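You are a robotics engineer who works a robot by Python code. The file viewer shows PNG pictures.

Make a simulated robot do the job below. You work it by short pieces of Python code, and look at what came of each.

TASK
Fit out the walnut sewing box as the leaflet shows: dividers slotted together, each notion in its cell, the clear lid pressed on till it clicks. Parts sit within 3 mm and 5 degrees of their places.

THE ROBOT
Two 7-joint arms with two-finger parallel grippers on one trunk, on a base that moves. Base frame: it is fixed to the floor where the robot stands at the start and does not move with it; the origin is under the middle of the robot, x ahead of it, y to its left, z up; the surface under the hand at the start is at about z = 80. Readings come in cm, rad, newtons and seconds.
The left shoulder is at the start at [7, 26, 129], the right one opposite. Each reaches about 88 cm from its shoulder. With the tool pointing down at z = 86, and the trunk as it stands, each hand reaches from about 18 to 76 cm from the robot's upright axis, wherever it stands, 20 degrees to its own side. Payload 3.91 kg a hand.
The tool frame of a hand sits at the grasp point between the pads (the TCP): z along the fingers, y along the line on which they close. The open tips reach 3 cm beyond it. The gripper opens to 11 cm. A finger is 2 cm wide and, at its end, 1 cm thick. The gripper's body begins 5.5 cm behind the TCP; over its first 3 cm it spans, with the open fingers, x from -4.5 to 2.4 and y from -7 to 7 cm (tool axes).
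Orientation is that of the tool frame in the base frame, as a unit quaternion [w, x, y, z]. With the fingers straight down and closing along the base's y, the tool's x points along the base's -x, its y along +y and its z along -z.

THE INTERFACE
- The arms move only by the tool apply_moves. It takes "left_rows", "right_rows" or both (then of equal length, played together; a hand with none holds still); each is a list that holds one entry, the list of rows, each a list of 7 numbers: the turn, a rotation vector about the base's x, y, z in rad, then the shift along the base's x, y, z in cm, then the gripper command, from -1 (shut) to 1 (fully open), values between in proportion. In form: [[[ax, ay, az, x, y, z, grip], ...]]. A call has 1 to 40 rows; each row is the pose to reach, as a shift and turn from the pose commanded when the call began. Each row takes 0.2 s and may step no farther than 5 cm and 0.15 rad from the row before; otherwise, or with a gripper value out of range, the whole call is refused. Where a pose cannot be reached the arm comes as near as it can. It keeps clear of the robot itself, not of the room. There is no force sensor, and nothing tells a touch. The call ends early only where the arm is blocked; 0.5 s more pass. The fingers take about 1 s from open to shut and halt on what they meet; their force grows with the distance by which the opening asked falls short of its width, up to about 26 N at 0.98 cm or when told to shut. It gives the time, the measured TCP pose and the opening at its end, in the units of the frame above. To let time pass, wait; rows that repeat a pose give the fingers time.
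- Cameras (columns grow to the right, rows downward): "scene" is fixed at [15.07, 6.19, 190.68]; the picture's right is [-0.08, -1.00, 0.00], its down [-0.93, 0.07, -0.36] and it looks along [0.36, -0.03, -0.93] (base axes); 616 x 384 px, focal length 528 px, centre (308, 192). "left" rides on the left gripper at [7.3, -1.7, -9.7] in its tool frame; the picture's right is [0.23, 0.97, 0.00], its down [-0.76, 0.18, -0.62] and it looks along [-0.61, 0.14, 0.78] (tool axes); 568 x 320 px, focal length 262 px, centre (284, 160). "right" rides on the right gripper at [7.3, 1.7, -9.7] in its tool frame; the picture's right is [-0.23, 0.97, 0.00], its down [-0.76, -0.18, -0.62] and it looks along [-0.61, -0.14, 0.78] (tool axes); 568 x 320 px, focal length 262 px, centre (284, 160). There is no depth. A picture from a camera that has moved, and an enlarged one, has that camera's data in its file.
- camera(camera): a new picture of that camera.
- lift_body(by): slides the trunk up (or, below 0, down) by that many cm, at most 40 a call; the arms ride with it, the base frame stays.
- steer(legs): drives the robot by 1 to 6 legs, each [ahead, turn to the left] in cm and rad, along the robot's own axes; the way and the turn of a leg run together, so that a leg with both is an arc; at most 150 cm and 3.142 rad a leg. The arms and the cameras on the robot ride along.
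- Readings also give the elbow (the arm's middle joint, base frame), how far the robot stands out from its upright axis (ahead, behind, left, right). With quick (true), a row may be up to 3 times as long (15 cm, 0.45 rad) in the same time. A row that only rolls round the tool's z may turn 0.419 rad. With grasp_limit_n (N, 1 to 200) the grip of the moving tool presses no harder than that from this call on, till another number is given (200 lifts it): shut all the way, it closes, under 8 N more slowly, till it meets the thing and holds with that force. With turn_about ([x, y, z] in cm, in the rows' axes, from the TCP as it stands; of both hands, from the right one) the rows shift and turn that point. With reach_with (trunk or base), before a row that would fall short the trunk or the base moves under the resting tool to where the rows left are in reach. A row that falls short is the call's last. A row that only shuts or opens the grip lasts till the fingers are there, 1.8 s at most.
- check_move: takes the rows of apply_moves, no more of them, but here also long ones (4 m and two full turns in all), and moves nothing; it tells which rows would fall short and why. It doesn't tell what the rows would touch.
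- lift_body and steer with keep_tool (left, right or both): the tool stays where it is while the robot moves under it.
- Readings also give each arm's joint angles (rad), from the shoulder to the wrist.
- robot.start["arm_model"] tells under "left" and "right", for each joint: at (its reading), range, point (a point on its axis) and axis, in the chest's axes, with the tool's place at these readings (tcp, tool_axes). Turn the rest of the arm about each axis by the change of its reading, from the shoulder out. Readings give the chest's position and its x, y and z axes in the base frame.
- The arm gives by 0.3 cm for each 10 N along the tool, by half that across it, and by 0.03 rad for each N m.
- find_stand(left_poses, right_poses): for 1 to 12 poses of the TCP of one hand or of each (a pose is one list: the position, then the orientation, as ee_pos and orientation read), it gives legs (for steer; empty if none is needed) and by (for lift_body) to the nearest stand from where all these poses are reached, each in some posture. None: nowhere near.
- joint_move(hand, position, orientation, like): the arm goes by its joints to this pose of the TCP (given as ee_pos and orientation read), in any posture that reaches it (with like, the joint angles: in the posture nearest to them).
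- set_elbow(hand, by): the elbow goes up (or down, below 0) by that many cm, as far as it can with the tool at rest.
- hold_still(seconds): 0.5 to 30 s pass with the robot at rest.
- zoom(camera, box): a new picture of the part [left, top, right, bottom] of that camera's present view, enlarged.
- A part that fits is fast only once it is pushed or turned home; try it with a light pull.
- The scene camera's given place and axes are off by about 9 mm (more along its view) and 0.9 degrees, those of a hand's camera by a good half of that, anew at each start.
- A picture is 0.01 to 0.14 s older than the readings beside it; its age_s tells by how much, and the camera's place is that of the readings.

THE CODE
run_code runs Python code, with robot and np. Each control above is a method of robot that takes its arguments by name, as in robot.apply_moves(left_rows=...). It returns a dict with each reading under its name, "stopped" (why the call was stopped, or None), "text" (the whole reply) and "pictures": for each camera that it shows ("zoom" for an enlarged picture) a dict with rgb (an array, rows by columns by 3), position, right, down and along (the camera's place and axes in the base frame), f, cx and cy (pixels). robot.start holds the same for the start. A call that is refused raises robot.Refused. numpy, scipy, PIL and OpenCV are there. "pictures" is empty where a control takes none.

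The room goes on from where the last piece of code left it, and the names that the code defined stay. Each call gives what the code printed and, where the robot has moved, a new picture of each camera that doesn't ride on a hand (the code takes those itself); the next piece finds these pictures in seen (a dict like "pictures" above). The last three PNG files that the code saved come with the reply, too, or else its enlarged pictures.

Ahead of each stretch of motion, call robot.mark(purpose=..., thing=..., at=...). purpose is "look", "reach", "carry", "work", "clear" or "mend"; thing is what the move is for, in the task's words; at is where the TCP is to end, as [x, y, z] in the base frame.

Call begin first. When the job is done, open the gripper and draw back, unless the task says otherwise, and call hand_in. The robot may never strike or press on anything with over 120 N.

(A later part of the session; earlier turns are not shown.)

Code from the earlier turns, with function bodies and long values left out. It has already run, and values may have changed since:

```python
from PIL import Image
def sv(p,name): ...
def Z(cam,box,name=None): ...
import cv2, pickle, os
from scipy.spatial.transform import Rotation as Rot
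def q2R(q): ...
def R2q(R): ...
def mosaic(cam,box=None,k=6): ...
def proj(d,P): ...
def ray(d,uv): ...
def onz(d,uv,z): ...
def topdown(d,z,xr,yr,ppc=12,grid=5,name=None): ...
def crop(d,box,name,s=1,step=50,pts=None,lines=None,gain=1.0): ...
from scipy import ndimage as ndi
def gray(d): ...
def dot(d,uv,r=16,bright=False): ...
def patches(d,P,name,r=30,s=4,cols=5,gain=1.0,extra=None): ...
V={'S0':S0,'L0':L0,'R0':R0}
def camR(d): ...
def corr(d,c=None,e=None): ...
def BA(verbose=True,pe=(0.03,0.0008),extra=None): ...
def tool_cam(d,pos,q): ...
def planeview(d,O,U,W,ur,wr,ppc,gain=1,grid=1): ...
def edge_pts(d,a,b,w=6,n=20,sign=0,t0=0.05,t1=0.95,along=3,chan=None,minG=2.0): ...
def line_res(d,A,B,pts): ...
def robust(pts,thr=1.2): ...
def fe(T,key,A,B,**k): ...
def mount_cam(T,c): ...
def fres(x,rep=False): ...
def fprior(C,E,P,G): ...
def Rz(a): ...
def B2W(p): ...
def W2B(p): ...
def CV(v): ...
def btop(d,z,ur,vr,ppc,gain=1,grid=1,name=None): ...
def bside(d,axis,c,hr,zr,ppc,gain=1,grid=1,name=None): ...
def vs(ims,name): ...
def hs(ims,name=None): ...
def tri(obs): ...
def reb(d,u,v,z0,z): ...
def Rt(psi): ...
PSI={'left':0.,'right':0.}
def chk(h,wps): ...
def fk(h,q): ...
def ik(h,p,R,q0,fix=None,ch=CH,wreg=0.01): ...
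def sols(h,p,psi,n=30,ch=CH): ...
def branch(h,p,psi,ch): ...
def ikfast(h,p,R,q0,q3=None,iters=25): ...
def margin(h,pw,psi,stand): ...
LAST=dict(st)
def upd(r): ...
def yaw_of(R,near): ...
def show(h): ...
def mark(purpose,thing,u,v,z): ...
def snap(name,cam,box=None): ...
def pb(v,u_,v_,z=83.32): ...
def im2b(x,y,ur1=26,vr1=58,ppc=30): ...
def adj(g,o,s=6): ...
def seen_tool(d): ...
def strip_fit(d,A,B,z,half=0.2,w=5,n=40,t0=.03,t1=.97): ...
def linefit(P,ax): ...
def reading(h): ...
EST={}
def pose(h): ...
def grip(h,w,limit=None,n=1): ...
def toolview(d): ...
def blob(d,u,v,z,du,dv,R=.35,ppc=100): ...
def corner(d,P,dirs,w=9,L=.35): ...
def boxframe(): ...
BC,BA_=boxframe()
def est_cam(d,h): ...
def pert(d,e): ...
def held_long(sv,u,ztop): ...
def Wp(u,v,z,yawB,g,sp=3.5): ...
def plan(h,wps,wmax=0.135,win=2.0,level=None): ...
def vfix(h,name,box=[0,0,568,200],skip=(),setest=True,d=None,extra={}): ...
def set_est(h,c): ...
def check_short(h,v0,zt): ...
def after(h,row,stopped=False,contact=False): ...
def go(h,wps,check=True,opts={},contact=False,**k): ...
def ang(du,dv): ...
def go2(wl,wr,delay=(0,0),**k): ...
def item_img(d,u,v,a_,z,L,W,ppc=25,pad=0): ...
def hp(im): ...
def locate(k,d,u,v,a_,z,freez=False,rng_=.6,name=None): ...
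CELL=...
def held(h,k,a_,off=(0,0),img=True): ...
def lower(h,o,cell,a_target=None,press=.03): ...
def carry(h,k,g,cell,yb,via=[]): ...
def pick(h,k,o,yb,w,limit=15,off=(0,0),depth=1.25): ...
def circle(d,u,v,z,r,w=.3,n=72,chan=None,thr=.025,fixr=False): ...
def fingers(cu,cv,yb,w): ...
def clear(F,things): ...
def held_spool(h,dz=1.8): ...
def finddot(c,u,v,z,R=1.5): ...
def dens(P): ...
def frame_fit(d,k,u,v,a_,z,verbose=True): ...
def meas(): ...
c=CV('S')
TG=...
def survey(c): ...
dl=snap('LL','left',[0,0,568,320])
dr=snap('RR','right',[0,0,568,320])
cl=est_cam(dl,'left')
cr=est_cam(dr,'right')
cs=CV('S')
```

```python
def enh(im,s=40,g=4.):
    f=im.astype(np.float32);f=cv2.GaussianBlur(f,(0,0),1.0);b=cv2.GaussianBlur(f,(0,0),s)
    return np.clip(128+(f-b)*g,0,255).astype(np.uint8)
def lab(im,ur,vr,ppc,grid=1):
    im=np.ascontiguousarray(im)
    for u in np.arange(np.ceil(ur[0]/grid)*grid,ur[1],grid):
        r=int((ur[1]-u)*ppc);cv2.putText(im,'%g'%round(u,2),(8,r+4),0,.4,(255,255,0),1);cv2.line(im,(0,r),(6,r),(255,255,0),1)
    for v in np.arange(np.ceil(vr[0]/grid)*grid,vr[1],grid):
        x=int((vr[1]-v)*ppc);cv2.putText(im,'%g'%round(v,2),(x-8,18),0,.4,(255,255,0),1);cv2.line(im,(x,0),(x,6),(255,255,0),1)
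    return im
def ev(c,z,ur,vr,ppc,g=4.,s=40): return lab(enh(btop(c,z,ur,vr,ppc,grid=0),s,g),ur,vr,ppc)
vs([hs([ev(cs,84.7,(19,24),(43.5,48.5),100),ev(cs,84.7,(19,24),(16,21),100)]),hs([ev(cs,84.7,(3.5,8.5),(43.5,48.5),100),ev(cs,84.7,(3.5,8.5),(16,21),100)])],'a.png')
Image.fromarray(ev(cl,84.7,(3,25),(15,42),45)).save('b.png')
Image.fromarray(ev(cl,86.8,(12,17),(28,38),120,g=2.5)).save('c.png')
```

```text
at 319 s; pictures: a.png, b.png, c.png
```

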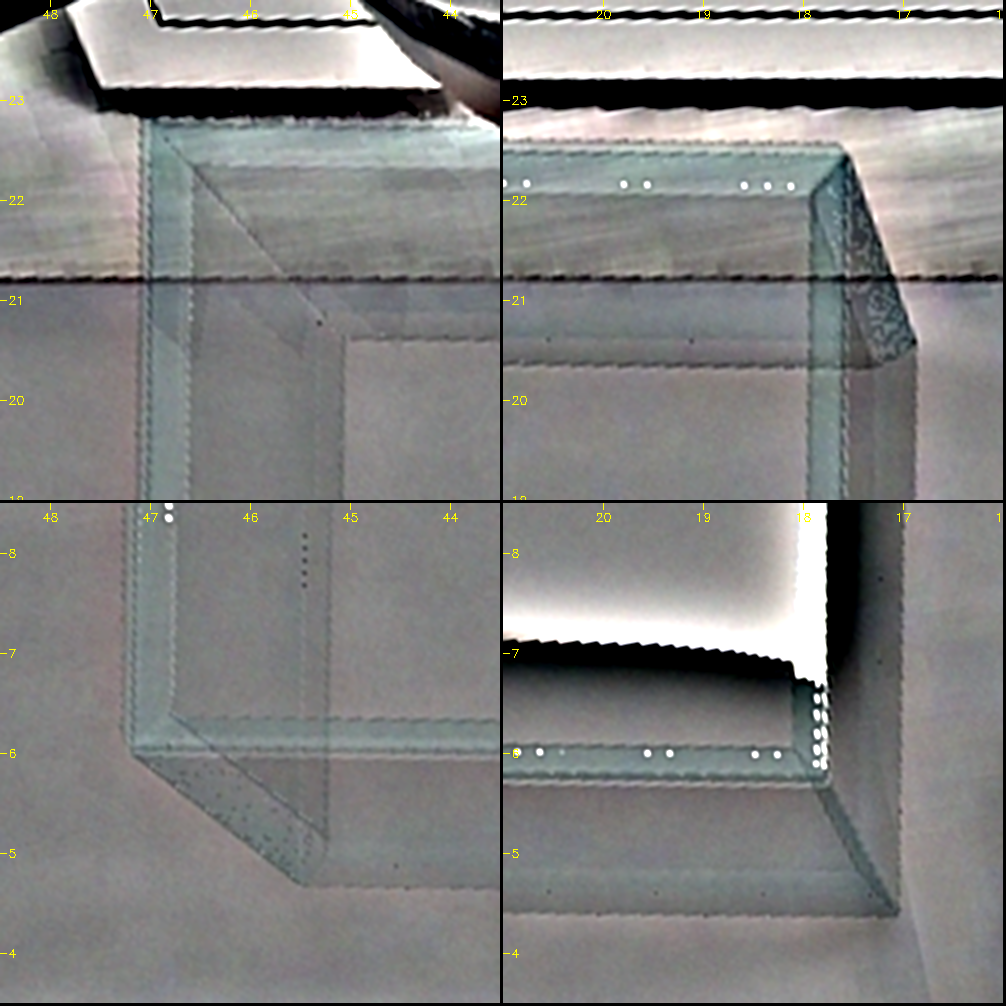

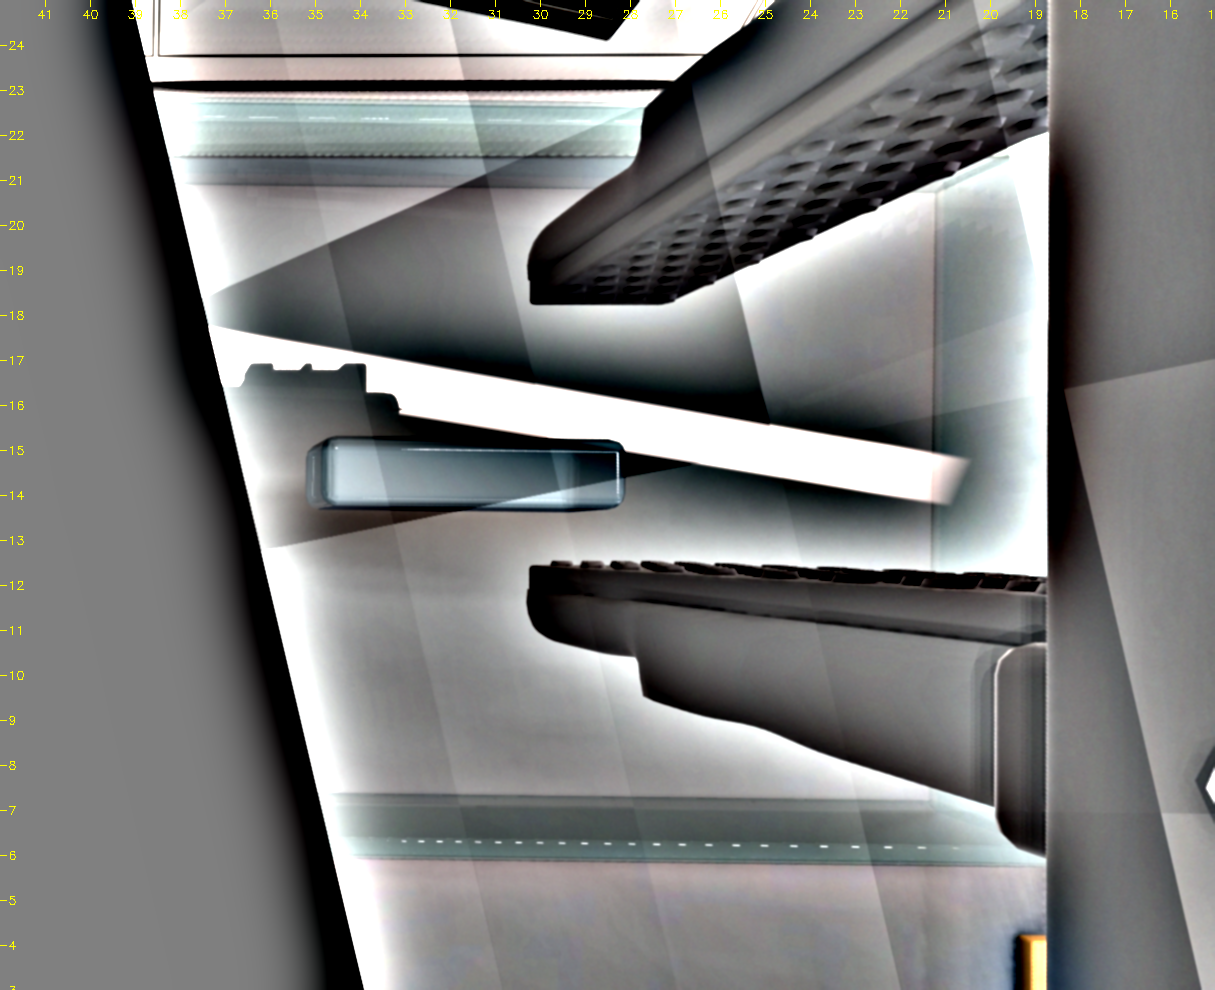

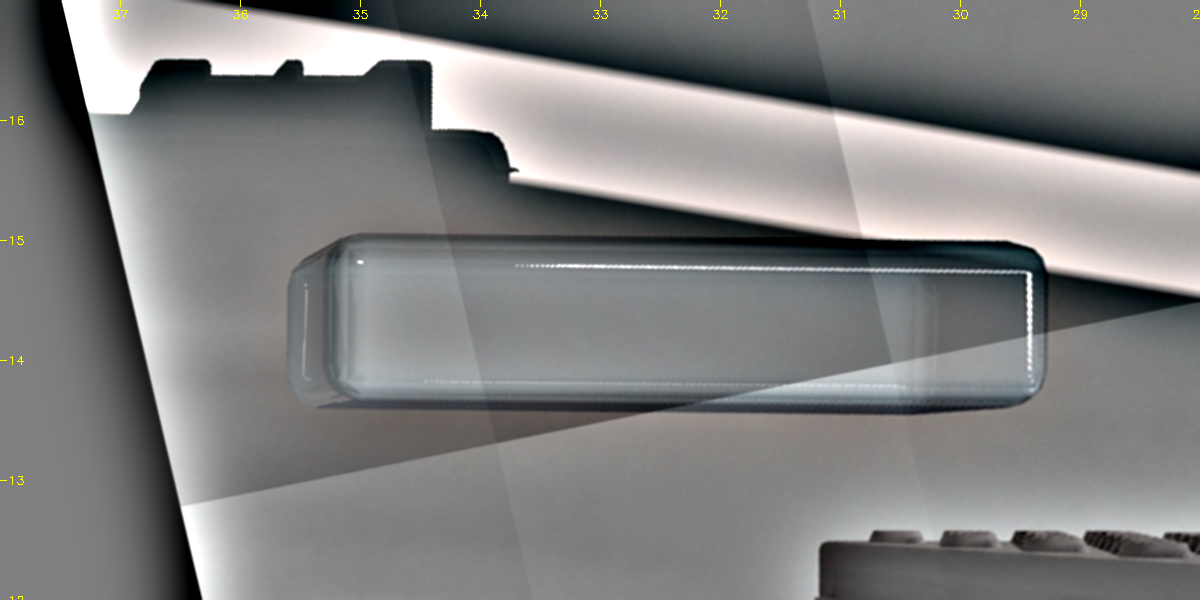

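```python
def prof(c,P0,P1,nrm,w=.6,n=200,step=.01):
    """mean colour profile across the 3D line P0-P1 (box coords), offset along nrm"""
    s=np.arange(-w,w+1e-9,step);t=np.linspace(0,1,n)
    P=np.array(P0,float)+t[:,None,None]*(np.array(P1,float)-P0)+s[None,:,None]*np.array(nrm,float)
    uv=proj(c,B2W(P)).astype(np.float32)-.5
    im=cv2.remap(np.asarray(c['rgb']),uv[...,0],uv[...,1],cv2.INTER_LINEAR).astype(float)
    return s,im.mean(0)
def LP(x,p):
    return np.r_[np.array(x[:2])+Rz(np.radians(x[2]))[:2,:2]@np.array(p[:2],float),p[2]]
def edges(s,pr,thr=.5,sig=2.5,top=6):
    g=ndi.gaussian_filter1d(pr,sig,axis=0,order=1)*sig*2.5;m=np.sqrt((g**2).mean(1))
    ii=[i for i in range(3,len(m)-3) if m[i]>m[i-1] and m[i]>=m[i+1] and m[i]>thr];ii=sorted(sorted(ii,key=lambda i:-m[i])[:top])
    return ' '.join('%+.2f(%+.0f,%+.0f)'%(s[i],g[i,0],g[i,1]) for i in ii)
x=[14.27,32.40,-.56];A_,B_=8.4,14.75;H_=84.6
def lidprof(c,x,items):
    for nm,(p0,p1,nr) in items.items():
        s,pr=prof(c,LP(x,p0),LP(x,p1),nr,w=.75);print('%-22s'%nm,edges(s,pr,1.5))
it={}
for nm,v0,v1 in(('L',11.5,14),('R',-14,-8),('M',-8,-2)):
    it['top back '+nm]=([A_,v0,H_],[A_,v1,H_],[1,0,0]);it['bot back '+nm]=([A_,v0,80.75],[A_,v1,80.75],[1,0,0])
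    it['top front '+nm]=([-A_,v0,H_],[-A_,v1,H_],[-1,0,0]);it['bot front '+nm]=([-A_,v0,80.75],[-A_,v1,80.75],[-1,0,0])
for nm,u0,u1 in(('F',-4,0),('B',1,5)):
    it['top left '+nm]=([u0,B_,H_],[u1,B_,H_],[0,1,0]);it['bot left '+nm]=([u0,B_,80.75],[u1,B_,80.75],[0,1,0])
    it['top right '+nm]=([u0,-B_,H_],[u1,-B_,H_],[0,-1,0]);it['bot right '+nm]=([u0,-B_,80.75],[u1,-B_,80.75],[0,-1,0])
print('scene');lidprof(cs,x,dict(sorted(it.items())))
it={}
for nm,v0,v1 in(('a',-3,1),('b',-11,-6)):
    it['top front '+nm]=([-A_,v0,H_],[-A_,v1,H_],[-1,0,0]);it['bot front '+nm]=([-A_,v0-2,80.75],[-A_,v1-1,80.75],[-1,0,0])
it['top back']=([A_,-2,H_],[A_,4,H_],[1,0,0]);it['bot back']=([A_,-2,80.75],[A_,4,80.75],[1,0,0])
it['bot right']=([1.5,-B_,80.75],[6,-B_,80.75],[0,-1,0])
print('left');lidprof(cl,x,it)
print(W2B(cs['position']),W2B(cl['position']),W2B(cr['position']))
vs([bside(cr,'u',7.95,(-6,16),(80,87),55,gain=1.6),bside(cs,'u',-7.95,(-6,16),(80,87),55,gain=1.6)],'a.png')
hs([btop(cs,84.13,(-10,9),(11,17),55,gain=1.6),btop(cs,84.13,(-10,9),(-17,-11),55,gain=1.6)],'b.png')
```

```text
scene
bot back L             -0.25(-6,-5) +0.05(-4,-3) +0.35(-7,-7) +0.43(+9,+10)
bot back M             -0.26(-14,-13) -0.18(+2,+2) -0.06(+1,+2) +0.03(-3,-2) +0.53(-11,-11) +0.62(+16,+16)
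bot back R             -0.27(-14,-12) -0.19(+3,+3) -0.07(+2,+2) +0.03(-3,-2) +0.59(-11,-12) +0.68(+16,+16)
bot front L            -0.01(+6,+5)
bot front M            +0.00(+9,+8)
bot front R            +0.01(+10,+9)
bot left B             -0.28(-7,-6)
bot left F             -0.27(-6,-5)
bot right B            -0.69(-4,-6) -0.43(+2,+2) +0.01(+17,+16)
bot right F            -0.70(-4,-5) -0.44(+2,+2) +0.00(+16,+15)
top back L             -0.41(+7,+8) -0.05(-9,-11) +0.08(-27,-30) +0.37(+64,+62) +0.47(-5,-5) +0.69(-4,-4)
top back M             -0.43(+10,+10) -0.07(-7,-8) +0.00(+14,+11) +0.12(+16,+12) +0.34(-52,-51) +0.61(+80,+78)
top back R             -0.43(+11,+11) -0.01(+15,+12) +0.11(+17,+13) +0.41(-54,-54) +0.55(-9,-9) +0.68(+83,+81)
top front L            -0.40(-5,-3) -0.34(+1,+2) -0.20(+3,+3) -0.10(-5,-6) -0.04(+5,+3) +0.02(-5,-6)
top front M            -0.38(-9,-7) -0.32(+3,+4) -0.18(+1,+1) -0.09(-11,-12) -0.02(+10,+8) +0.04(-9,-10)
top front R            -0.38(-11,-9) -0.32(+7,+8) -0.26(-5,-5) -0.09(-11,-12) -0.02(+11,+9) +0.04(-9,-10)
top left B             -0.45(+6,+6) -0.07(-3,-5) -0.01(+6,+4) +0.04(-0,-3) +0.10(+6,+4)
top left F             -0.37(+20,+20) -0.31(-23,-22) -0.05(-4,-6) +0.00(+5,+3) +0.05(-1,-4) +0.11(+5,+3)
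top right B            -0.39(-12,-9) -0.32(+3,+4) -0.07(-8,-10) -0.01(+5,+2) +0.04(-4,-6) +0.71(+17,+15)
top right F            -0.40(-12,-9) -0.33(+2,+3) -0.07(-8,-10) -0.02(+5,+2) +0.03(-4,-6) +0.70(+16,+15)
left
top front a            -0.42(+12,+12) -0.37(-9,-8) -0.27(+1,+2) -0.10(-3,-4) -0.05(+8,+4) +0.03(+16,+11)
bot front a            -0.37(-14,-12) -0.28(+3,+3) -0.03(-4,-3)
top front b            -0.40(+11,+11) -0.34(-8,-7) -0.16(+1,+2) -0.08(-4,-5) -0.04(+7,+4) +0.05(+19,+14)
bot front b            -0.34(-14,-12) -0.25(+3,+2) -0.01(-4,-3)
top back               -0.36(+10,+10) +0.00(-6,-8) +0.06(+21,+17) +0.17(+22,+15) +0.37(-50,-49) +0.57(+91,+86)
bot back               -0.22(-13,-11) -0.15(+6,+5) +0.09(-3,-1) +0.53(-10,-12) +0.61(+15,+17) +0.72(+3,+3)
bot right              -0.07(-11,-10) +0.01(+4,+5) +0.18(-3,-1)
[-32.47687248  -2.10346868 191.18098713] [ 12.9293886   38.917035   104.15068314] [ 22.16648787 -29.68225349 101.29465147]
at 319 s; pictures: a.png, b.png
```

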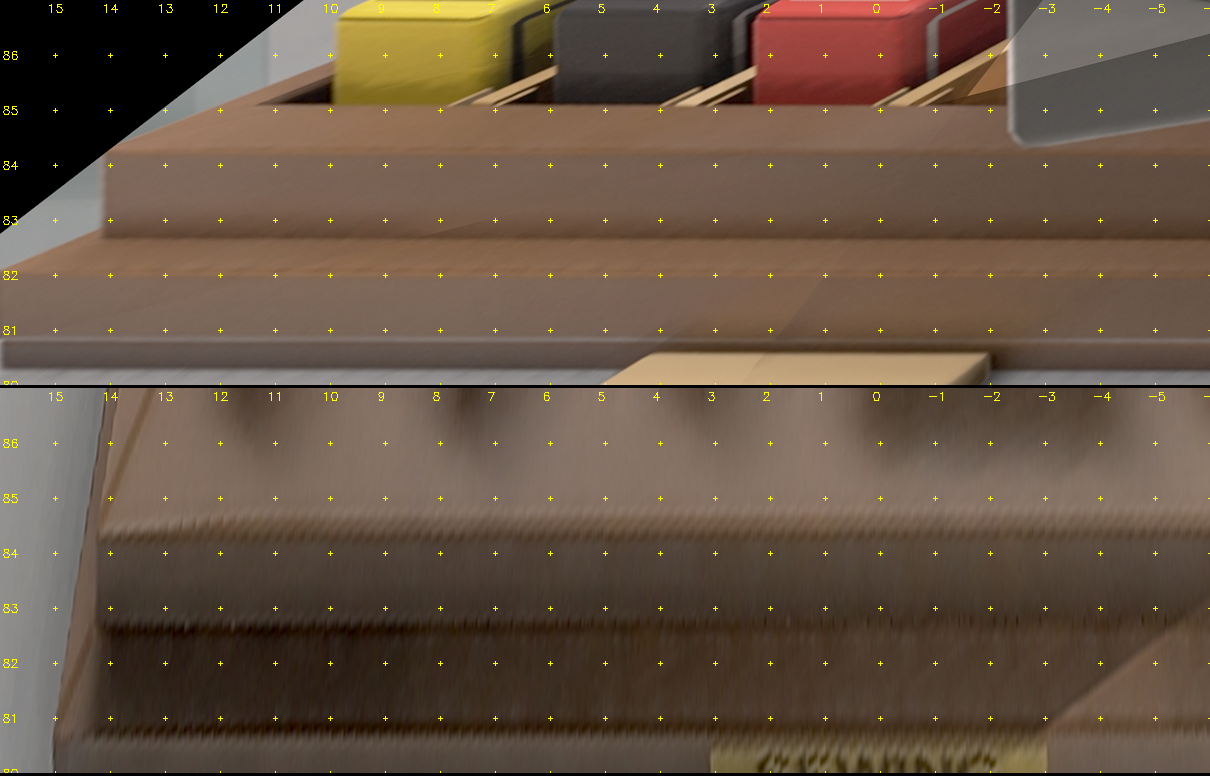

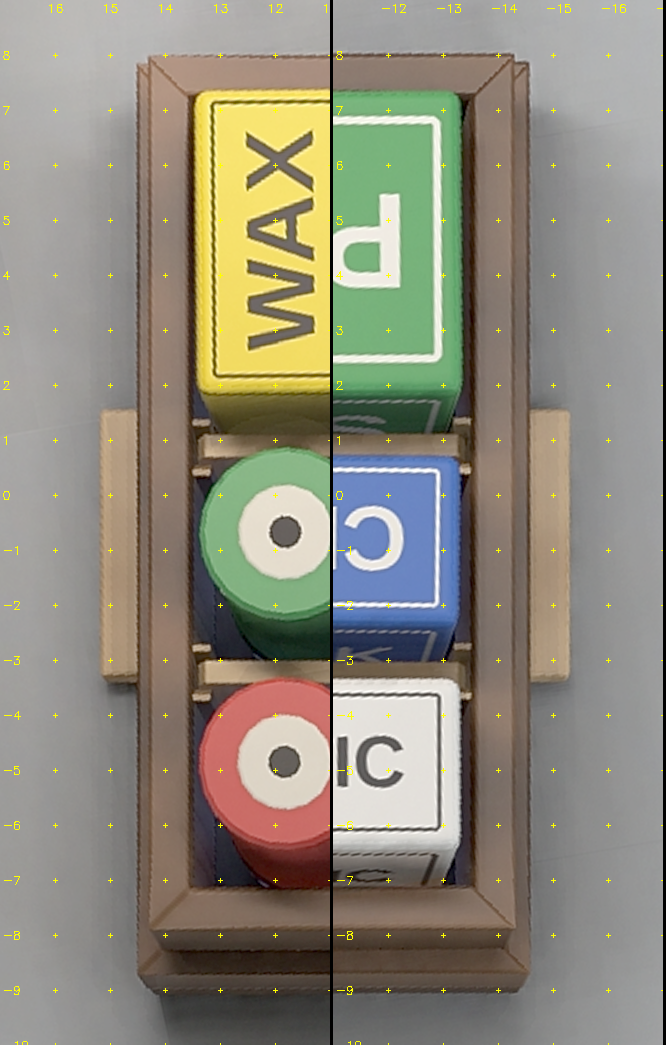

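```python
print(robot.check_move(left_rows=[plan('left',[Wp(14.33,32.3,94,270,0,2),Wp(0,0,94,270,0,3.5),Wp(0,0,88.5,270,0,2)])])['text'])
mark('reach','clear lid',14.33,32.3,87.85)
go('left',[Wp(14.33,32.3,89.6,269.44,3.2,1.8),Wp(14.33,32.3,87.85,269.44,3.2,.8)],win=1)
dl=snap('LG0','left',[0,0,568,260]);cl=est_cam(dl,'left')
Image.fromarray(cv2.resize(dl['rgb'][:1560],None,fx=.4,fy=.4,interpolation=cv2.INTER_AREA)).save('a.png')
Image.fromarray(ev(cl,86.8,(11,18),(27,38),110,g=2.5)).save('b.png')
```

```text
every row is in reach
  reading-dead reckoning: [-0.    0.09  0.05]
left B [14.33 32.34 87.87] yawB 269.44 tiltB [ 0.0027 -0.0042] grip 3.23 q [1.421, 0.297, -2.002, 0.843, -1.112, 0.192, 0.367] t 320.8
LG0 cam in tool [ 7.288 -1.79  -9.817] [-0.6056  0.141   0.7833] [0.2269 0.9739 0.0002]
at 321 s; pictures: scene, a.png, b.png
```

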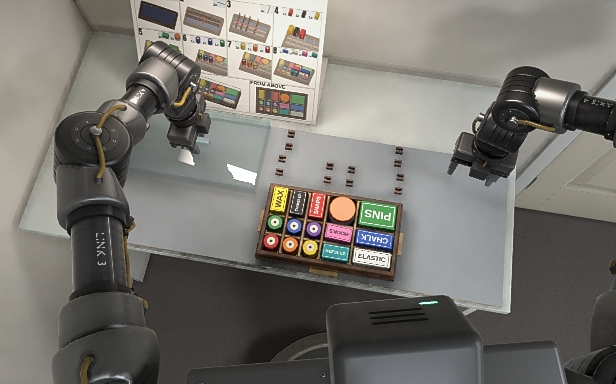

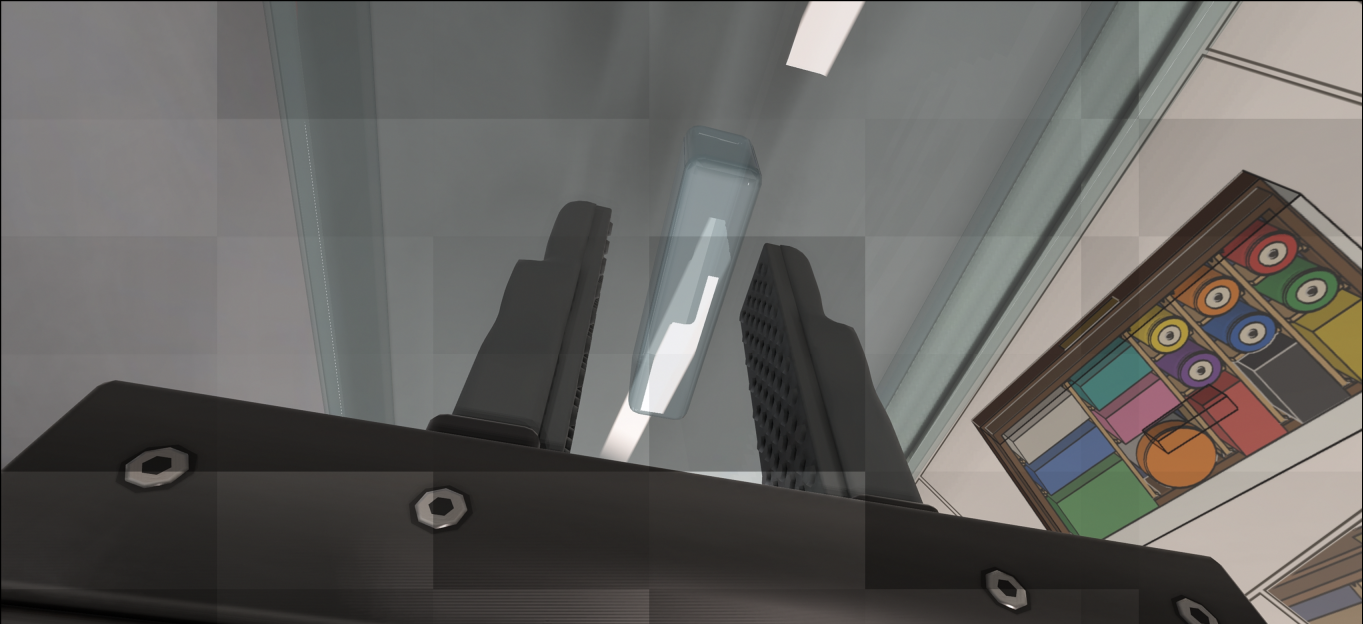

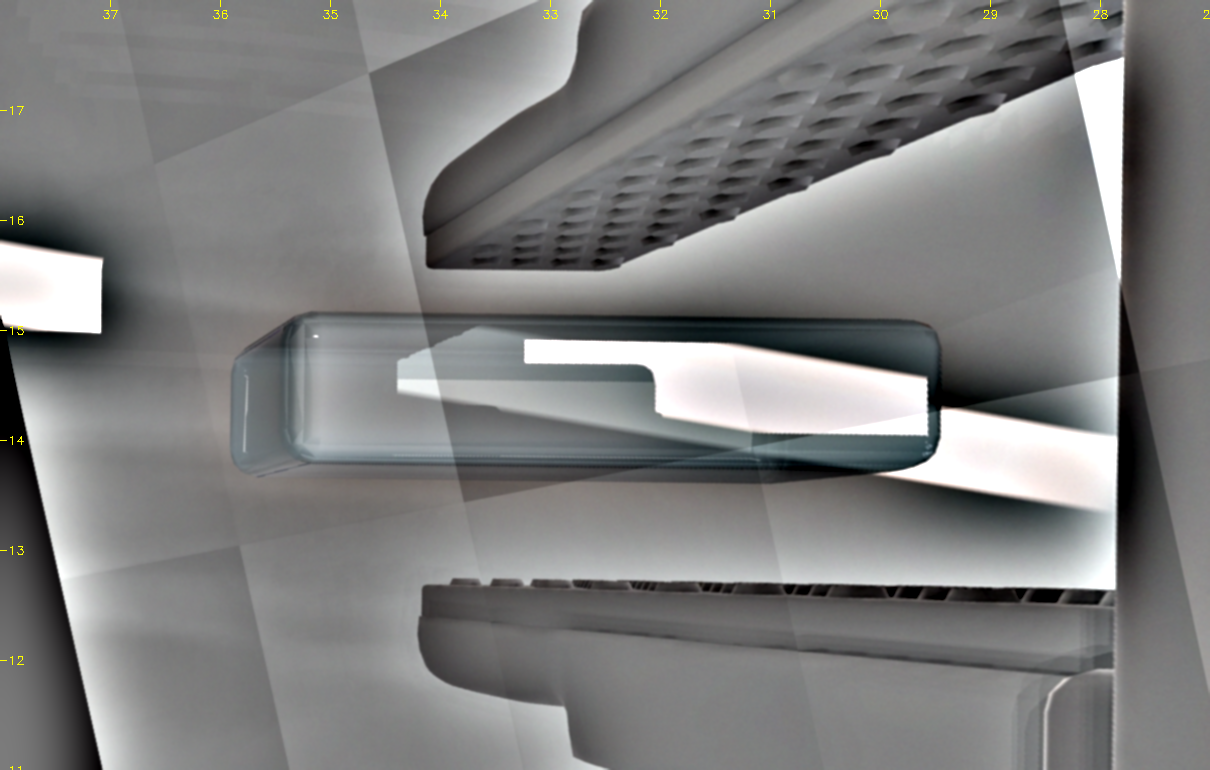

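```python
grip('left',0,limit=200)
dl=snap('LG1','left',[0,0,568,260]);cl=est_cam(dl,'left')
snap('S','scene',[60,90,420,290]);cs=CV('S')
def hand_edges(c,x,z0,A_=8.4,B_=14.75,Hh=3.85):
    it={}
    for nm,v0,v1 in(('a',-1,2.5),('b',-7.5,-4)):
        it['top front '+nm]=([-A_,v0,z0+Hh],[-A_,v1,z0+Hh],[-1,0,0]);it['bot front '+nm]=([-A_,v0-3,z0],[-A_,v1-3,z0],[-1,0,0])
    for nm,v0,v1 in(('a',2,5),('b',-5,-1)):
        it['top back '+nm]=([A_,v0,z0+Hh],[A_,v1,z0+Hh],[1,0,0]);it['bot back '+nm]=([A_,v0-3,z0],[A_,v1-3,z0],[1,0,0])
    it['bot right']=([.8,-B_,z0],[3,-B_,z0],[0,-1,0])
    lidprof(c,x,dict(sorted(it.items())))
x=[14.33,32.40,-.56]
print('left');hand_edges(cl,x,80.75)
it={}
for nm,v0,v1 in(('L',1,5),('R',-14,-8)):
    it['bot front '+nm]=([-A_,v0,80.75],[-A_,v1,80.75],[-1,0,0])
it['bot back R']=([A_,-14,80.75],[A_,-8,80.75],[1,0,0])
for nm,u0,u1 in(('F',-4,0),('B',1,5)): it['bot right '+nm]=([u0,-B_,80.75],[u1,-B_,80.75],[0,-1,0])
print('scene');lidprof(cs,[14.27,32.40,-.56],it)
Image.fromarray(ev(cl,86.8,(11,18),(27,38),110,g=2.5)).save('b.png')
pc,Rc,pe=reading('left');print(W2B(pc),W2B(pe),Rot.from_matrix(Rc@pose('left')[1].T).as_rotvec()@Rz(BA_))
```

```text
left opening 1.36
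LG1 cam in tool [ 7.248 -1.707 -9.817] [-0.6078  0.1401  0.7817] [0.229  0.9734 0.0035]
left
bot back a             -0.25(-10,-8) +0.38(-11,-12) +0.45(+19,+21) +0.54(+3,+4) +0.59(+4,+4) +0.71(+4,+4)
bot back b             -0.28(-10,-8) -0.22(+3,+3) +0.42(-10,-11) +0.49(+19,+20) +0.60(+3,+3) +0.67(+3,+3)
bot front a            -0.37(-13,-12) -0.29(+5,+4) -0.05(-4,-3)
bot front b            -0.34(-13,-11) -0.27(+4,+3) -0.02(-4,-3)
bot right              
top back a             -0.71(-26,-29) -0.46(+56,+59) -0.10(-8,-9) -0.04(+24,+18) +0.12(-53,-57) +0.19(+73,+69)
top back b             -0.68(-33,-36) -0.41(+47,+49) -0.06(+24,+20) +0.12(+23,+16) +0.19(-66,-65) +0.25(+67,+65)
top front a            -0.51(+7,+7) -0.45(+8,+8) -0.13(-6,-8) -0.08(+12,+9) -0.02(-5,-6) +0.04(+15,+10)
top front b            -0.49(+6,+6) -0.44(+9,+9) -0.38(-7,-6) -0.12(-5,-6) -0.07(+12,+9) +0.06(+14,+11)
scene
bot front L            -0.09(+6,+5)
bot front R            -0.08(+10,+9)
bot back R             -0.18(-13,-12) -0.10(+3,+3) +0.01(+2,+2) +0.12(-3,-2) +0.59(-11,-11) +0.68(+16,+16)
bot right F            -0.71(-5,-6) -0.44(+2,+2) -0.01(+16,+15)
bot right B            -0.70(-5,-6) -0.43(+2,+2) +0.00(+17,+16)
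[14.36733225 32.30366021 87.81824681] [14.47034048 32.31124395 88.04      ] [-0.00315404  0.00272019  0.0021534 ]
at 321 s; pictures: scene, b.png
```

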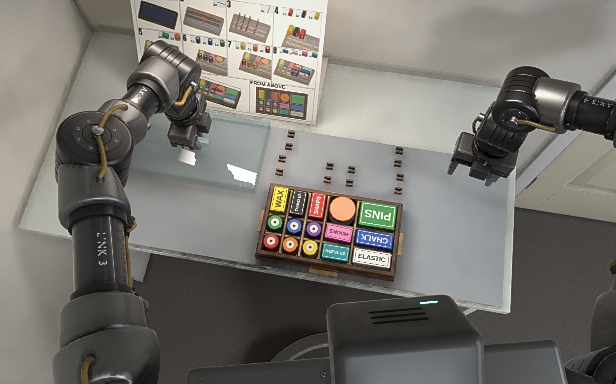

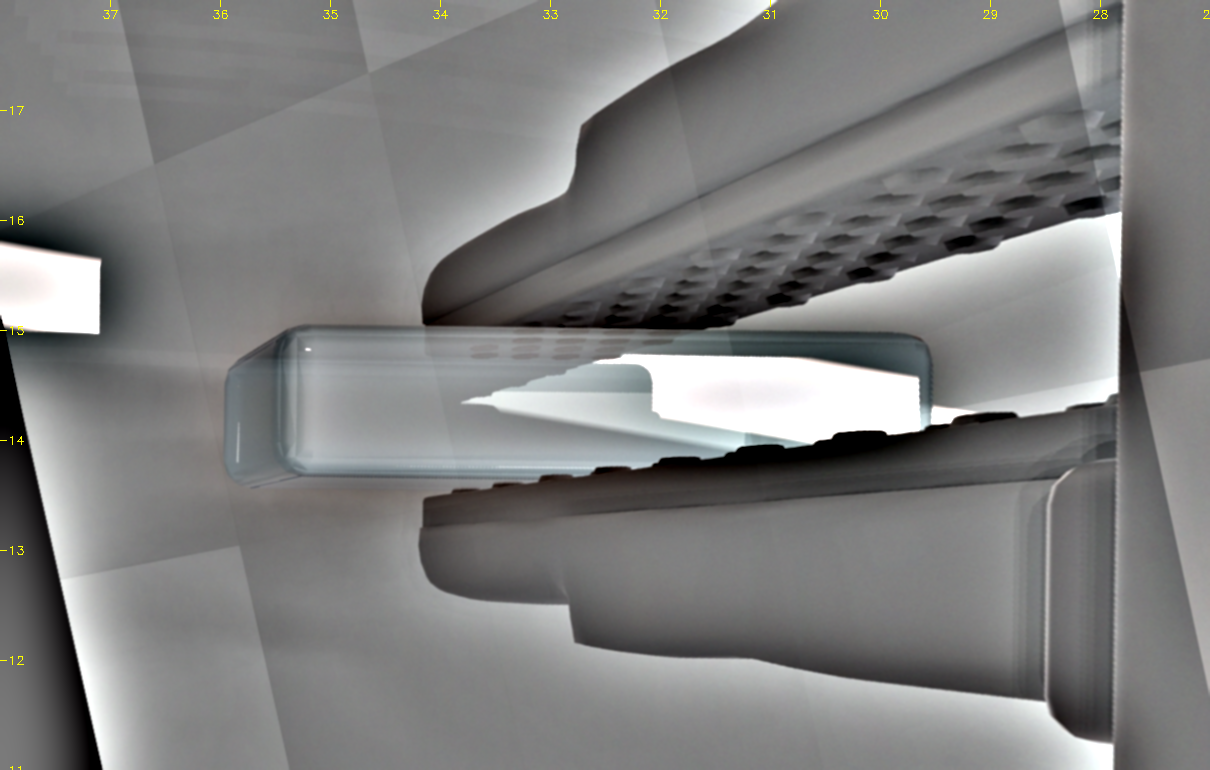

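```python
EST['left']=[B2W([14.40,32.32,87.88]),Rc,.05**2];PSI['left']=yaw_of(Rc,PSI['left']);show('left')
mark('carry','clear lid',0,-.12,89.8)
go('left',[Wp(14.3,32.3,94.3,269.7,0,1.8),Wp(0,-.12,94.5,270.1,0,3.2),Wp(0,-.12,91.8,270.1,0,1.0)],level=True)
dl=snap('LH','left',[0,0,568,260]);dr=snap('RH','right',[0,130,300,320]);snap('S','scene',[230,150,430,300]);cs=CV('S');cl=est_cam(dl,'left');cr=est_cam(dr,'right')
Image.fromarray(cv2.resize(dl['rgb'][:1560],None,fx=.4,fy=.4,interpolation=cv2.INTER_AREA)).save('a.png')
Image.fromarray(btop(cs,84.13,(-11,12),(-17,17),38,grid=2)).save('b.png')
Image.fromarray(bside(cr,'u',8.2,(-6,18),(80,90),55,gain=1.4)).save('c.png')
```

```text
left B [14.4  32.32 87.88] yawB 269.56 tiltB [-0.0004 -0.0015] grip 1.36 q [1.421, 0.291, -2.005, 0.833, -1.112, 0.201, 0.361] t 321.3
  reading-dead reckoning: [-0.03  0.01 -0.17]
left B [-0.02 -0.11 91.69] yawB 270.07 tiltB [ 0.0028 -0.002 ] grip 1.35 q [1.499, -0.056, -1.965, 1.686, -1.196, -0.117, 1.484] t 325.8
LH cam in tool [ 7.25  -1.764 -9.781] [-0.6056  0.141   0.7833] [0.2269 0.9739 0.0002]
RH cam in tool [ 7.384  1.775 -9.825] [-0.6074 -0.1405  0.7818] [-0.2268  0.9739 -0.0011]
at 326 s; pictures: scene, a.png, b.png, c.png
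```

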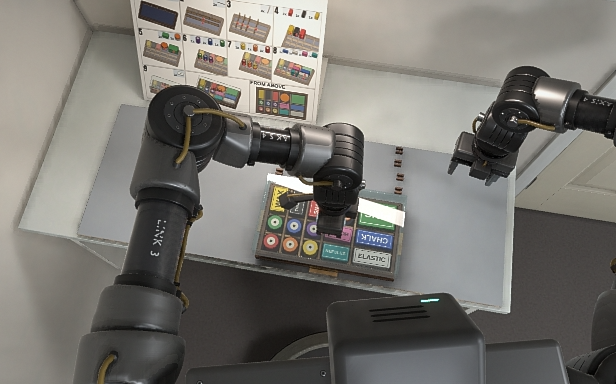

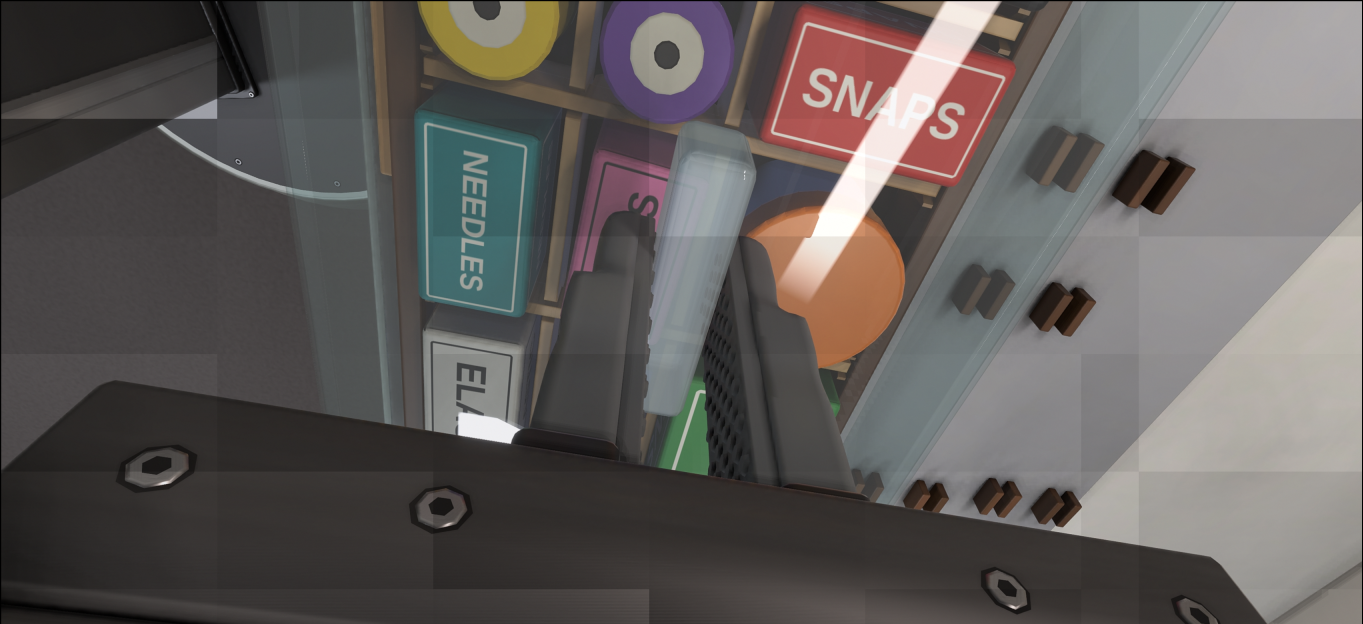

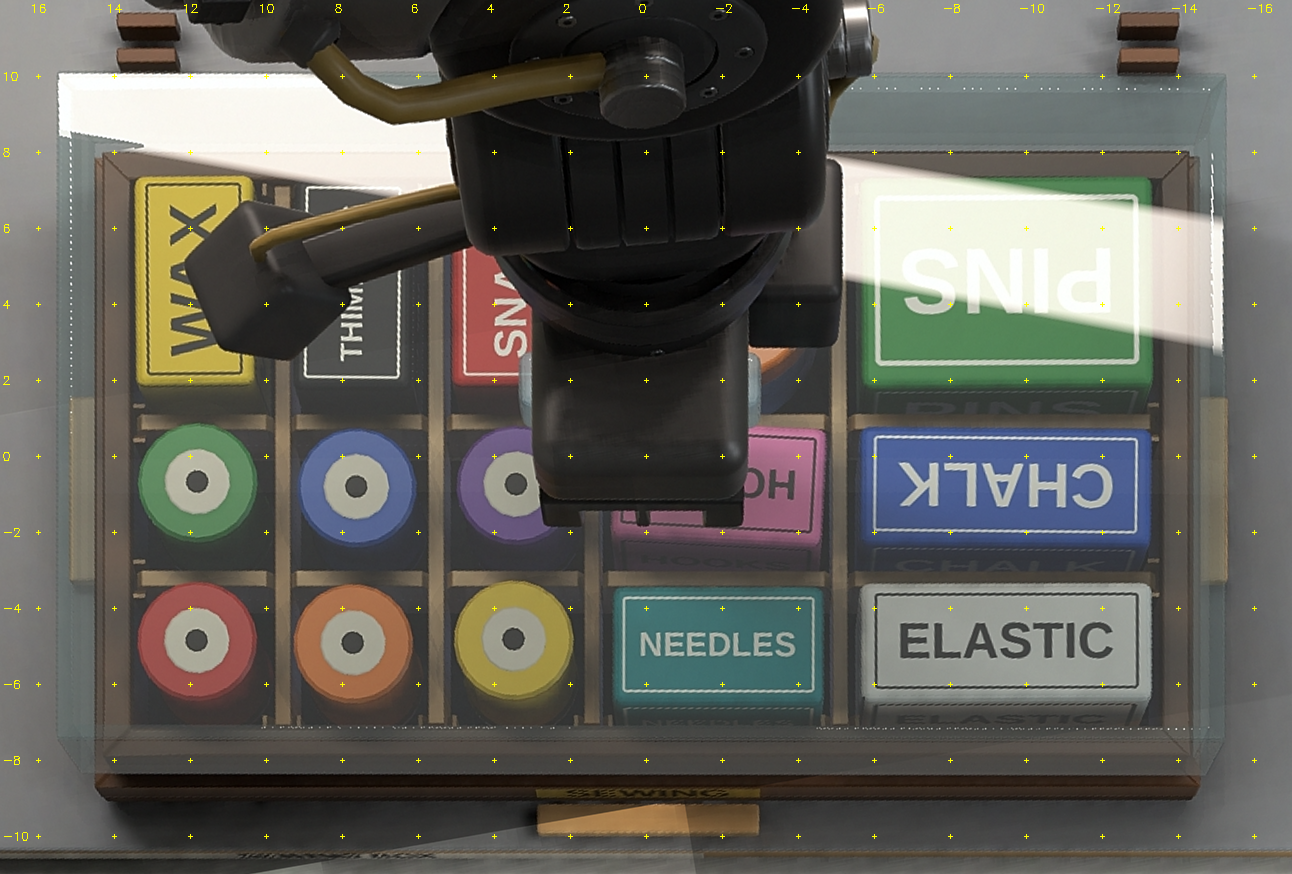

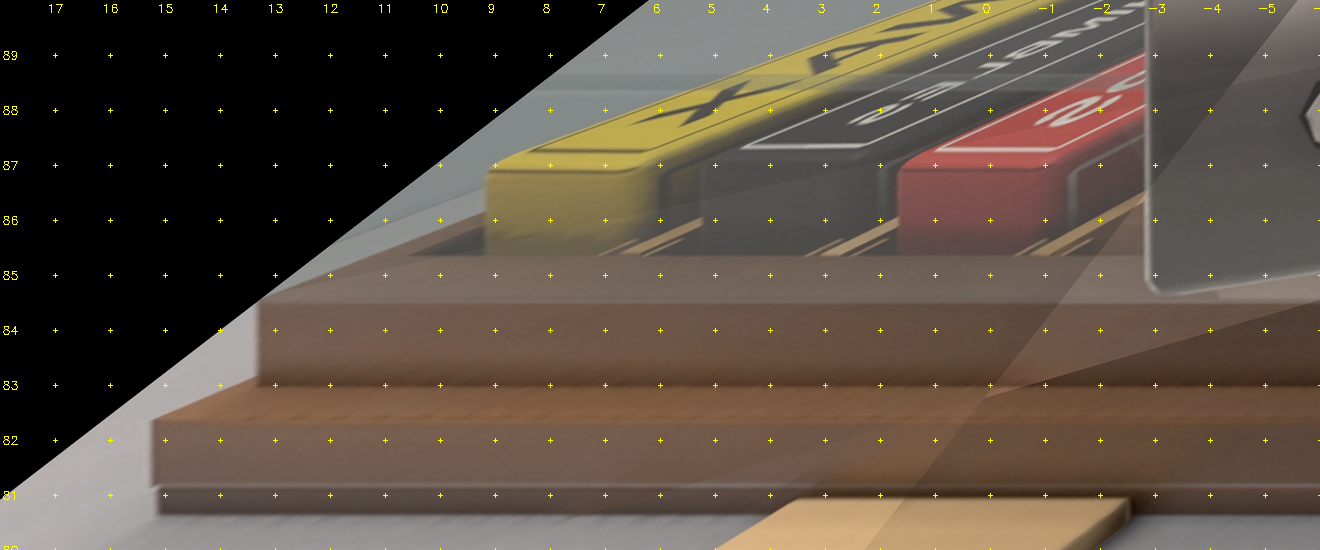

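```python
def scene_edges(c,x,z0):
    H=z0+3.85;it={}
    it['top back L']=([A_,12,H],[A_,14,H],[1,0,0]);it['top back R']=([A_,-11.5,H],[A_,-6.5,H],[1,0,0])
    for nm,v0,v1 in(('L',9,14),('R',-14,-9),('M',-8,-4),('K',4,8)):
        it['bot front '+nm]=([-A_,v0,z0],[-A_,v1,z0],[-1,0,0]);it['top front '+nm]=([-A_,v0,H],[-A_,v1,H],[-1,0,0])
    for nm,u0,u1 in(('F',-8,-5),('B',1,4.5),('C',6.8,8)):
        it['top left '+nm]=([u0,B_,H],[u1,B_,H],[0,1,0]);it['top right '+nm]=([u0,-B_,H],[u1,-B_,H],[0,-1,0])
    lidprof(c,x,dict(sorted(it.items())))
z0=84.56
print('scene');scene_edges(cs,[0,0,0],z0)
# box rim without the lid (earlier scene picture is gone; use the one taken at the grip)
print('hand');cl2=vfix('left','H',d=dl,setest=False)
for k,t in(('NEEDLES',(-5.38,-1.92,90)),('SNAPS',(4.1,3.46,0))): locate(k,cl,*t,85.55,freez=True)
finddot(cl,-1.2,3.35,85.55)
hand_edges(cl,[0,0,0],z0)
# box rim in the hand view
it={'rim inner front':([-7.15,-4,84.13],[-7.15,.5,84.13],[-1,0,0]),'rim outer front':([-7.95,-6,84.13],[-7.95,.5,84.13],[-1,0,0]),'rim outer back':([7.95,-4,84.13],[7.95,4,84.13],[1,0,0])}
lidprof(cl,[0,0,0],it)
vs([hs([ev(cs,z0,(6,11),(12,17),100,g=2.5),ev(cs,z0,(6,11),(-17,-12),100,g=2.5)]),hs([ev(cs,z0,(-10.5,-5.5),(12,17),100,g=2.5),ev(cs,z0,(-10.5,-5.5),(-17,-12),100,g=2.5)])],'a.png')
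```

```text
scene
bot front K            -0.46(-8,-7) +0.07(-44,-48) +0.34(-4,-5) +0.41(+23,+22) +0.55(-5,-3) +0.68(-10,-9)
bot front L            -0.44(-9,-7) +0.07(-47,-50) +0.42(+21,+21) +0.50(-4,-3) +0.57(-4,-3) +0.68(-8,-7)
bot front M            -0.48(-5,-5) +0.09(-34,-40) +0.17(+5,+3) +0.33(-7,-7) +0.40(+14,+15) +0.67(-14,-11)
bot front R            -0.48(-8,-7) +0.10(-34,-40) +0.18(+4,+2) +0.32(-5,-6) +0.40(+13,+15) +0.66(-14,-11)
top back L             -0.44(+3,+5) -0.14(-5,-7) -0.03(-135,-136) +0.27(+37,+31) +0.50(+1,+2) +0.59(-37,-28)
top back R             -0.51(+9,+10) -0.46(+8,+8) -0.39(-9,-8) -0.16(-4,-6) -0.10(+10,+7) -0.01(+15,+11)
top front K            -0.28(+21,+23) -0.21(-11,-11) -0.01(-4,-4) +0.06(-7,-9) +0.12(+8,+8) +0.42(-8,-7)
top front L            -0.30(+7,+9) -0.17(+6,+6) -0.01(-3,-4) +0.05(-6,-8) +0.11(+8,+7) +0.45(-8,-7)
top front M            -0.70(-5,-5) -0.25(+20,+21) -0.19(-14,-14) +0.09(-4,-6) +0.14(+7,+7) +0.41(-5,-5)
top front R            -0.71(-5,-5) -0.57(-7,-6) -0.24(+22,+23) -0.18(-13,-13) +0.15(+7,+6) +0.41(-8,-7)
top left B             -0.57(-3,-3) -0.34(+26,+26) -0.28(-26,-25) -0.08(+3,+3) -0.01(-5,-8) +0.07(+14,+9)
top left C             -0.55(-3,-3) -0.44(-2,-2) -0.38(+1,+2) -0.30(+9,+10) +0.00(-95,-94) +0.07(+15,+12)
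top left F             -0.56(-2,-2) -0.30(-2,-2) -0.10(+2,+2) +0.01(-4,-7) +0.08(+10,+6)
top right B            -0.66(+3,+5) -0.46(-4,-3) -0.36(+26,+28) -0.09(-116,-113) +0.01(+7,+5) +0.13(+3,+3)
top right C            -0.61(+3,+3) -0.55(-3,-3) -0.46(+3,+3) -0.31(+2,+2) -0.05(+2,-3) +0.01(+21,+16)
top right F            -0.72(-4,-3) -0.65(+7,+9) -0.44(-8,-8) -0.05(-7,-10) +0.01(+5,+2) +0.11(+3,+3)
hand
  vfix H ['rb1-1', 'rb2-1', 'rf2-1', 'rb2+1', 'rf2+1', 'rb3-1'] of 8 rms 1.6 shift [-0.108 -0.021  0.005] [ 0.0002  0.0001 -0.0013]
  NEEDLES at u -5.28 v -1.89 angle 89.9 z 85.54 (score 0.98)
  SNAPS at u 4.21 v 3.49 angle 0.1 z 85.52 (score 0.81)
  dot at u -1.12 v 3.37 (score 40)
bot back a             -0.65(-14,-14) -0.58(+39,+50) -0.29(-13,-10) -0.01(-2,-2) +0.43(-3,-3)
bot back b             -0.64(-6,-6) -0.56(+39,+48) -0.42(+2,+2) -0.29(-13,-11) -0.02(-2,-2)
bot front a            -0.71(+11,+17) -0.43(-8,-4) -0.27(+9,+11) -0.18(+5,+6) -0.12(+5,+6) -0.04(-16,-19)
bot front b            -0.72(+11,+20) -0.38(+3,+4) -0.27(+16,+18) -0.18(+5,+6) -0.04(-28,-35)
bot right              
top back a             -0.55(+7,+12) -0.38(-7,-7) -0.14(-9,-10) -0.08(+14,+11) +0.06(-8,-11) +0.17(-16,-16)
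top back b             -0.51(+7,+7) -0.40(-2,-2) -0.15(-7,-8) -0.09(+18,+15) +0.04(-3,-4) +0.10(+19,+14)
top front a            -0.49(+3,+3) -0.08(-8,-9) +0.05(-6,-8) +0.28(-4,-4) +0.40(+4,+4) +0.49(-3,-3)
top front b            -0.09(-4,-5) +0.07(-1,-4)
rim inner front        -0.27(+79,+47) -0.20(-81,-49) -0.07(-3,-7) +0.04(+8,-21) +0.63(-5,-5) +0.69(+15,+18)
rim outer front        -0.17(-6,-6) -0.11(+12,+17) +0.18(-11,-6) +0.35(+9,+11) +0.44(+5,+6) +0.58(-18,-22)
rim outer back         -0.60(+14,+29) -0.52(-10,-25) -0.36(-20,+2) +0.04(-13,-13) +0.11(+38,+50) +0.41(-13,-11)
at 326 s; pictures: a.png
```

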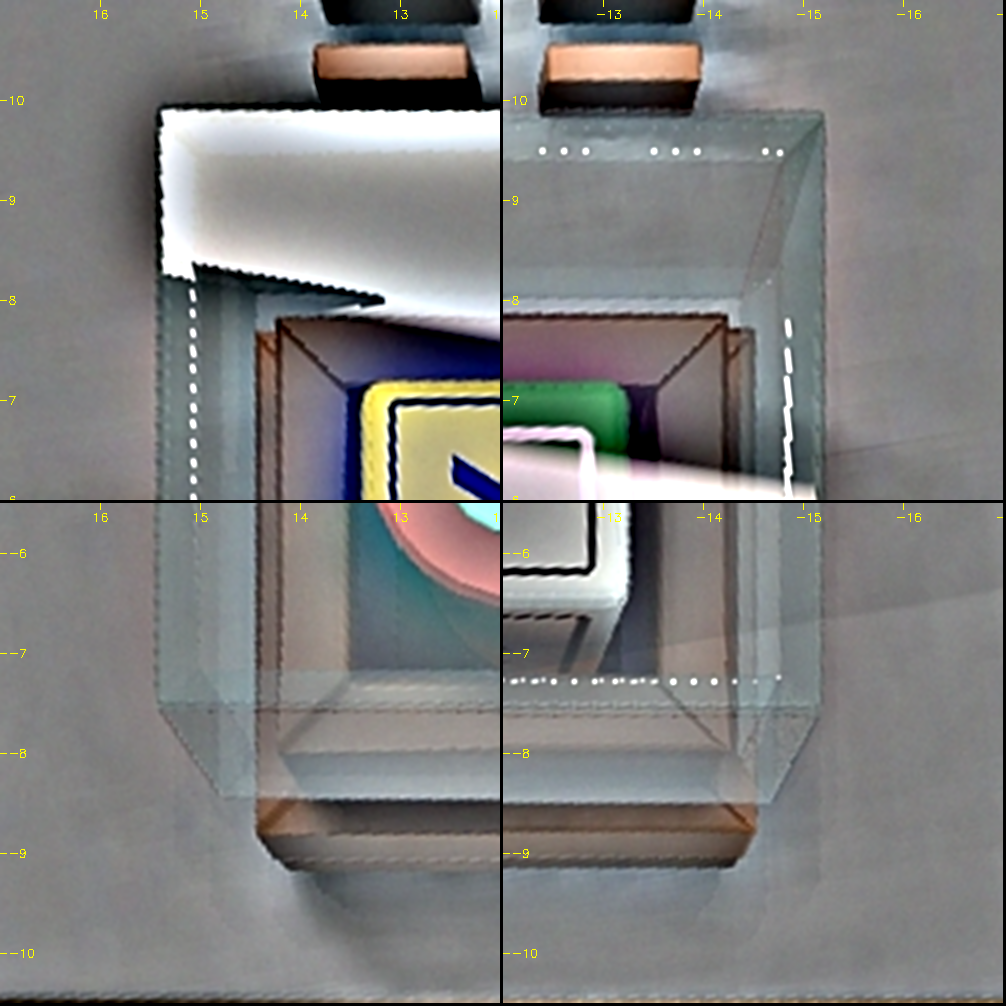

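```python
p=W2B(pose('left')[0]);PL=(p[0]+.10,p[1]-.02);YL=PSI['left']-np.degrees(BA_)+.1
ZHOV=p[2];ZSEAT=ZHOV-(84.56-82.63);print(PL,YL,ZSEAT)
go('left',[Wp(PL[0],PL[1],p[2]-.1,YL,0,.15),Wp(PL[0],PL[1],p[2]-.8,YL,0,.35),Wp(PL[0],PL[1],ZSEAT,YL,0,.45)],win=.7,contact=True)
def lidlook(tag):
    global cs,cl,cr
    dl=snap('L'+tag,'left',[0,0,568,200]);dr=snap('R'+tag,'right',[0,150,200,320]);snap('S','scene',[230,150,430,300]);cs=CV('S');cl=est_cam(dl,'left');cr=est_cam(dr,'right')
    pc,Rc,pe=reading('left');print('reading',np.round(W2B(pc),2),np.round(W2B(pe),2),'tilt',np.round(Rot.from_matrix(Rc@Rt(yaw_of(Rc,PSI['left'])).T).as_rotvec()@Rz(BA_),4))
    for k,t in(('NEEDLES',(-5.38,-1.92,90)),): locate(k,cl,*t,85.55,freez=True)
    hd=btop(cl,W2B(pose('left')[0])[2]-1.08,(-2,2),(-4,5),70,grid=0)
    vs([bside(cr,'u',8.2,(-4,16),(80,88.5),60,gain=1.4),bside(cs,'u',-8.4,(-15,15),(80,88),40,gain=1.4)],'a.png')
    Image.fromarray(cv2.resize(dl['rgb'][:1200],None,fx=.4,fy=.4,interpolation=cv2.INTER_AREA)).save('b.png')
lidlook('1')
```

```text
(np.float64(0.08218860387319957), np.float64(-0.13095408816378873)) 270.20000000000005 89.76231066955525
  reading-dead reckoning: [-0.03  0.03  0.07]
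left B [ 0.08 -0.13 89.76] yawB 270.05 tiltB [ 0.002  -0.0033] grip 1.35 q [1.464, -0.061, -1.986, 1.644, -1.173, -0.138, 1.45] t 327.5
L1 cam in tool [ 7.294 -1.728 -9.919] [-0.6055  0.1409  0.7832] [0.2269 0.9739 0.0002]
R1 cam in tool [ 7.328  1.625 -9.875] [-0.6091 -0.1435  0.78  ] [-0.2289  0.9734  0.0003]
reading [ 0.11 -0.09 89.79] [-0.01 -0.11 89.96] tilt [ 0.002  -0.0033  0.    ]
  NEEDLES at u -5.27 v -1.91 angle 89.9 z 85.42 (score 0.97)
at 328 s; pictures: scene, a.png, b.png
```

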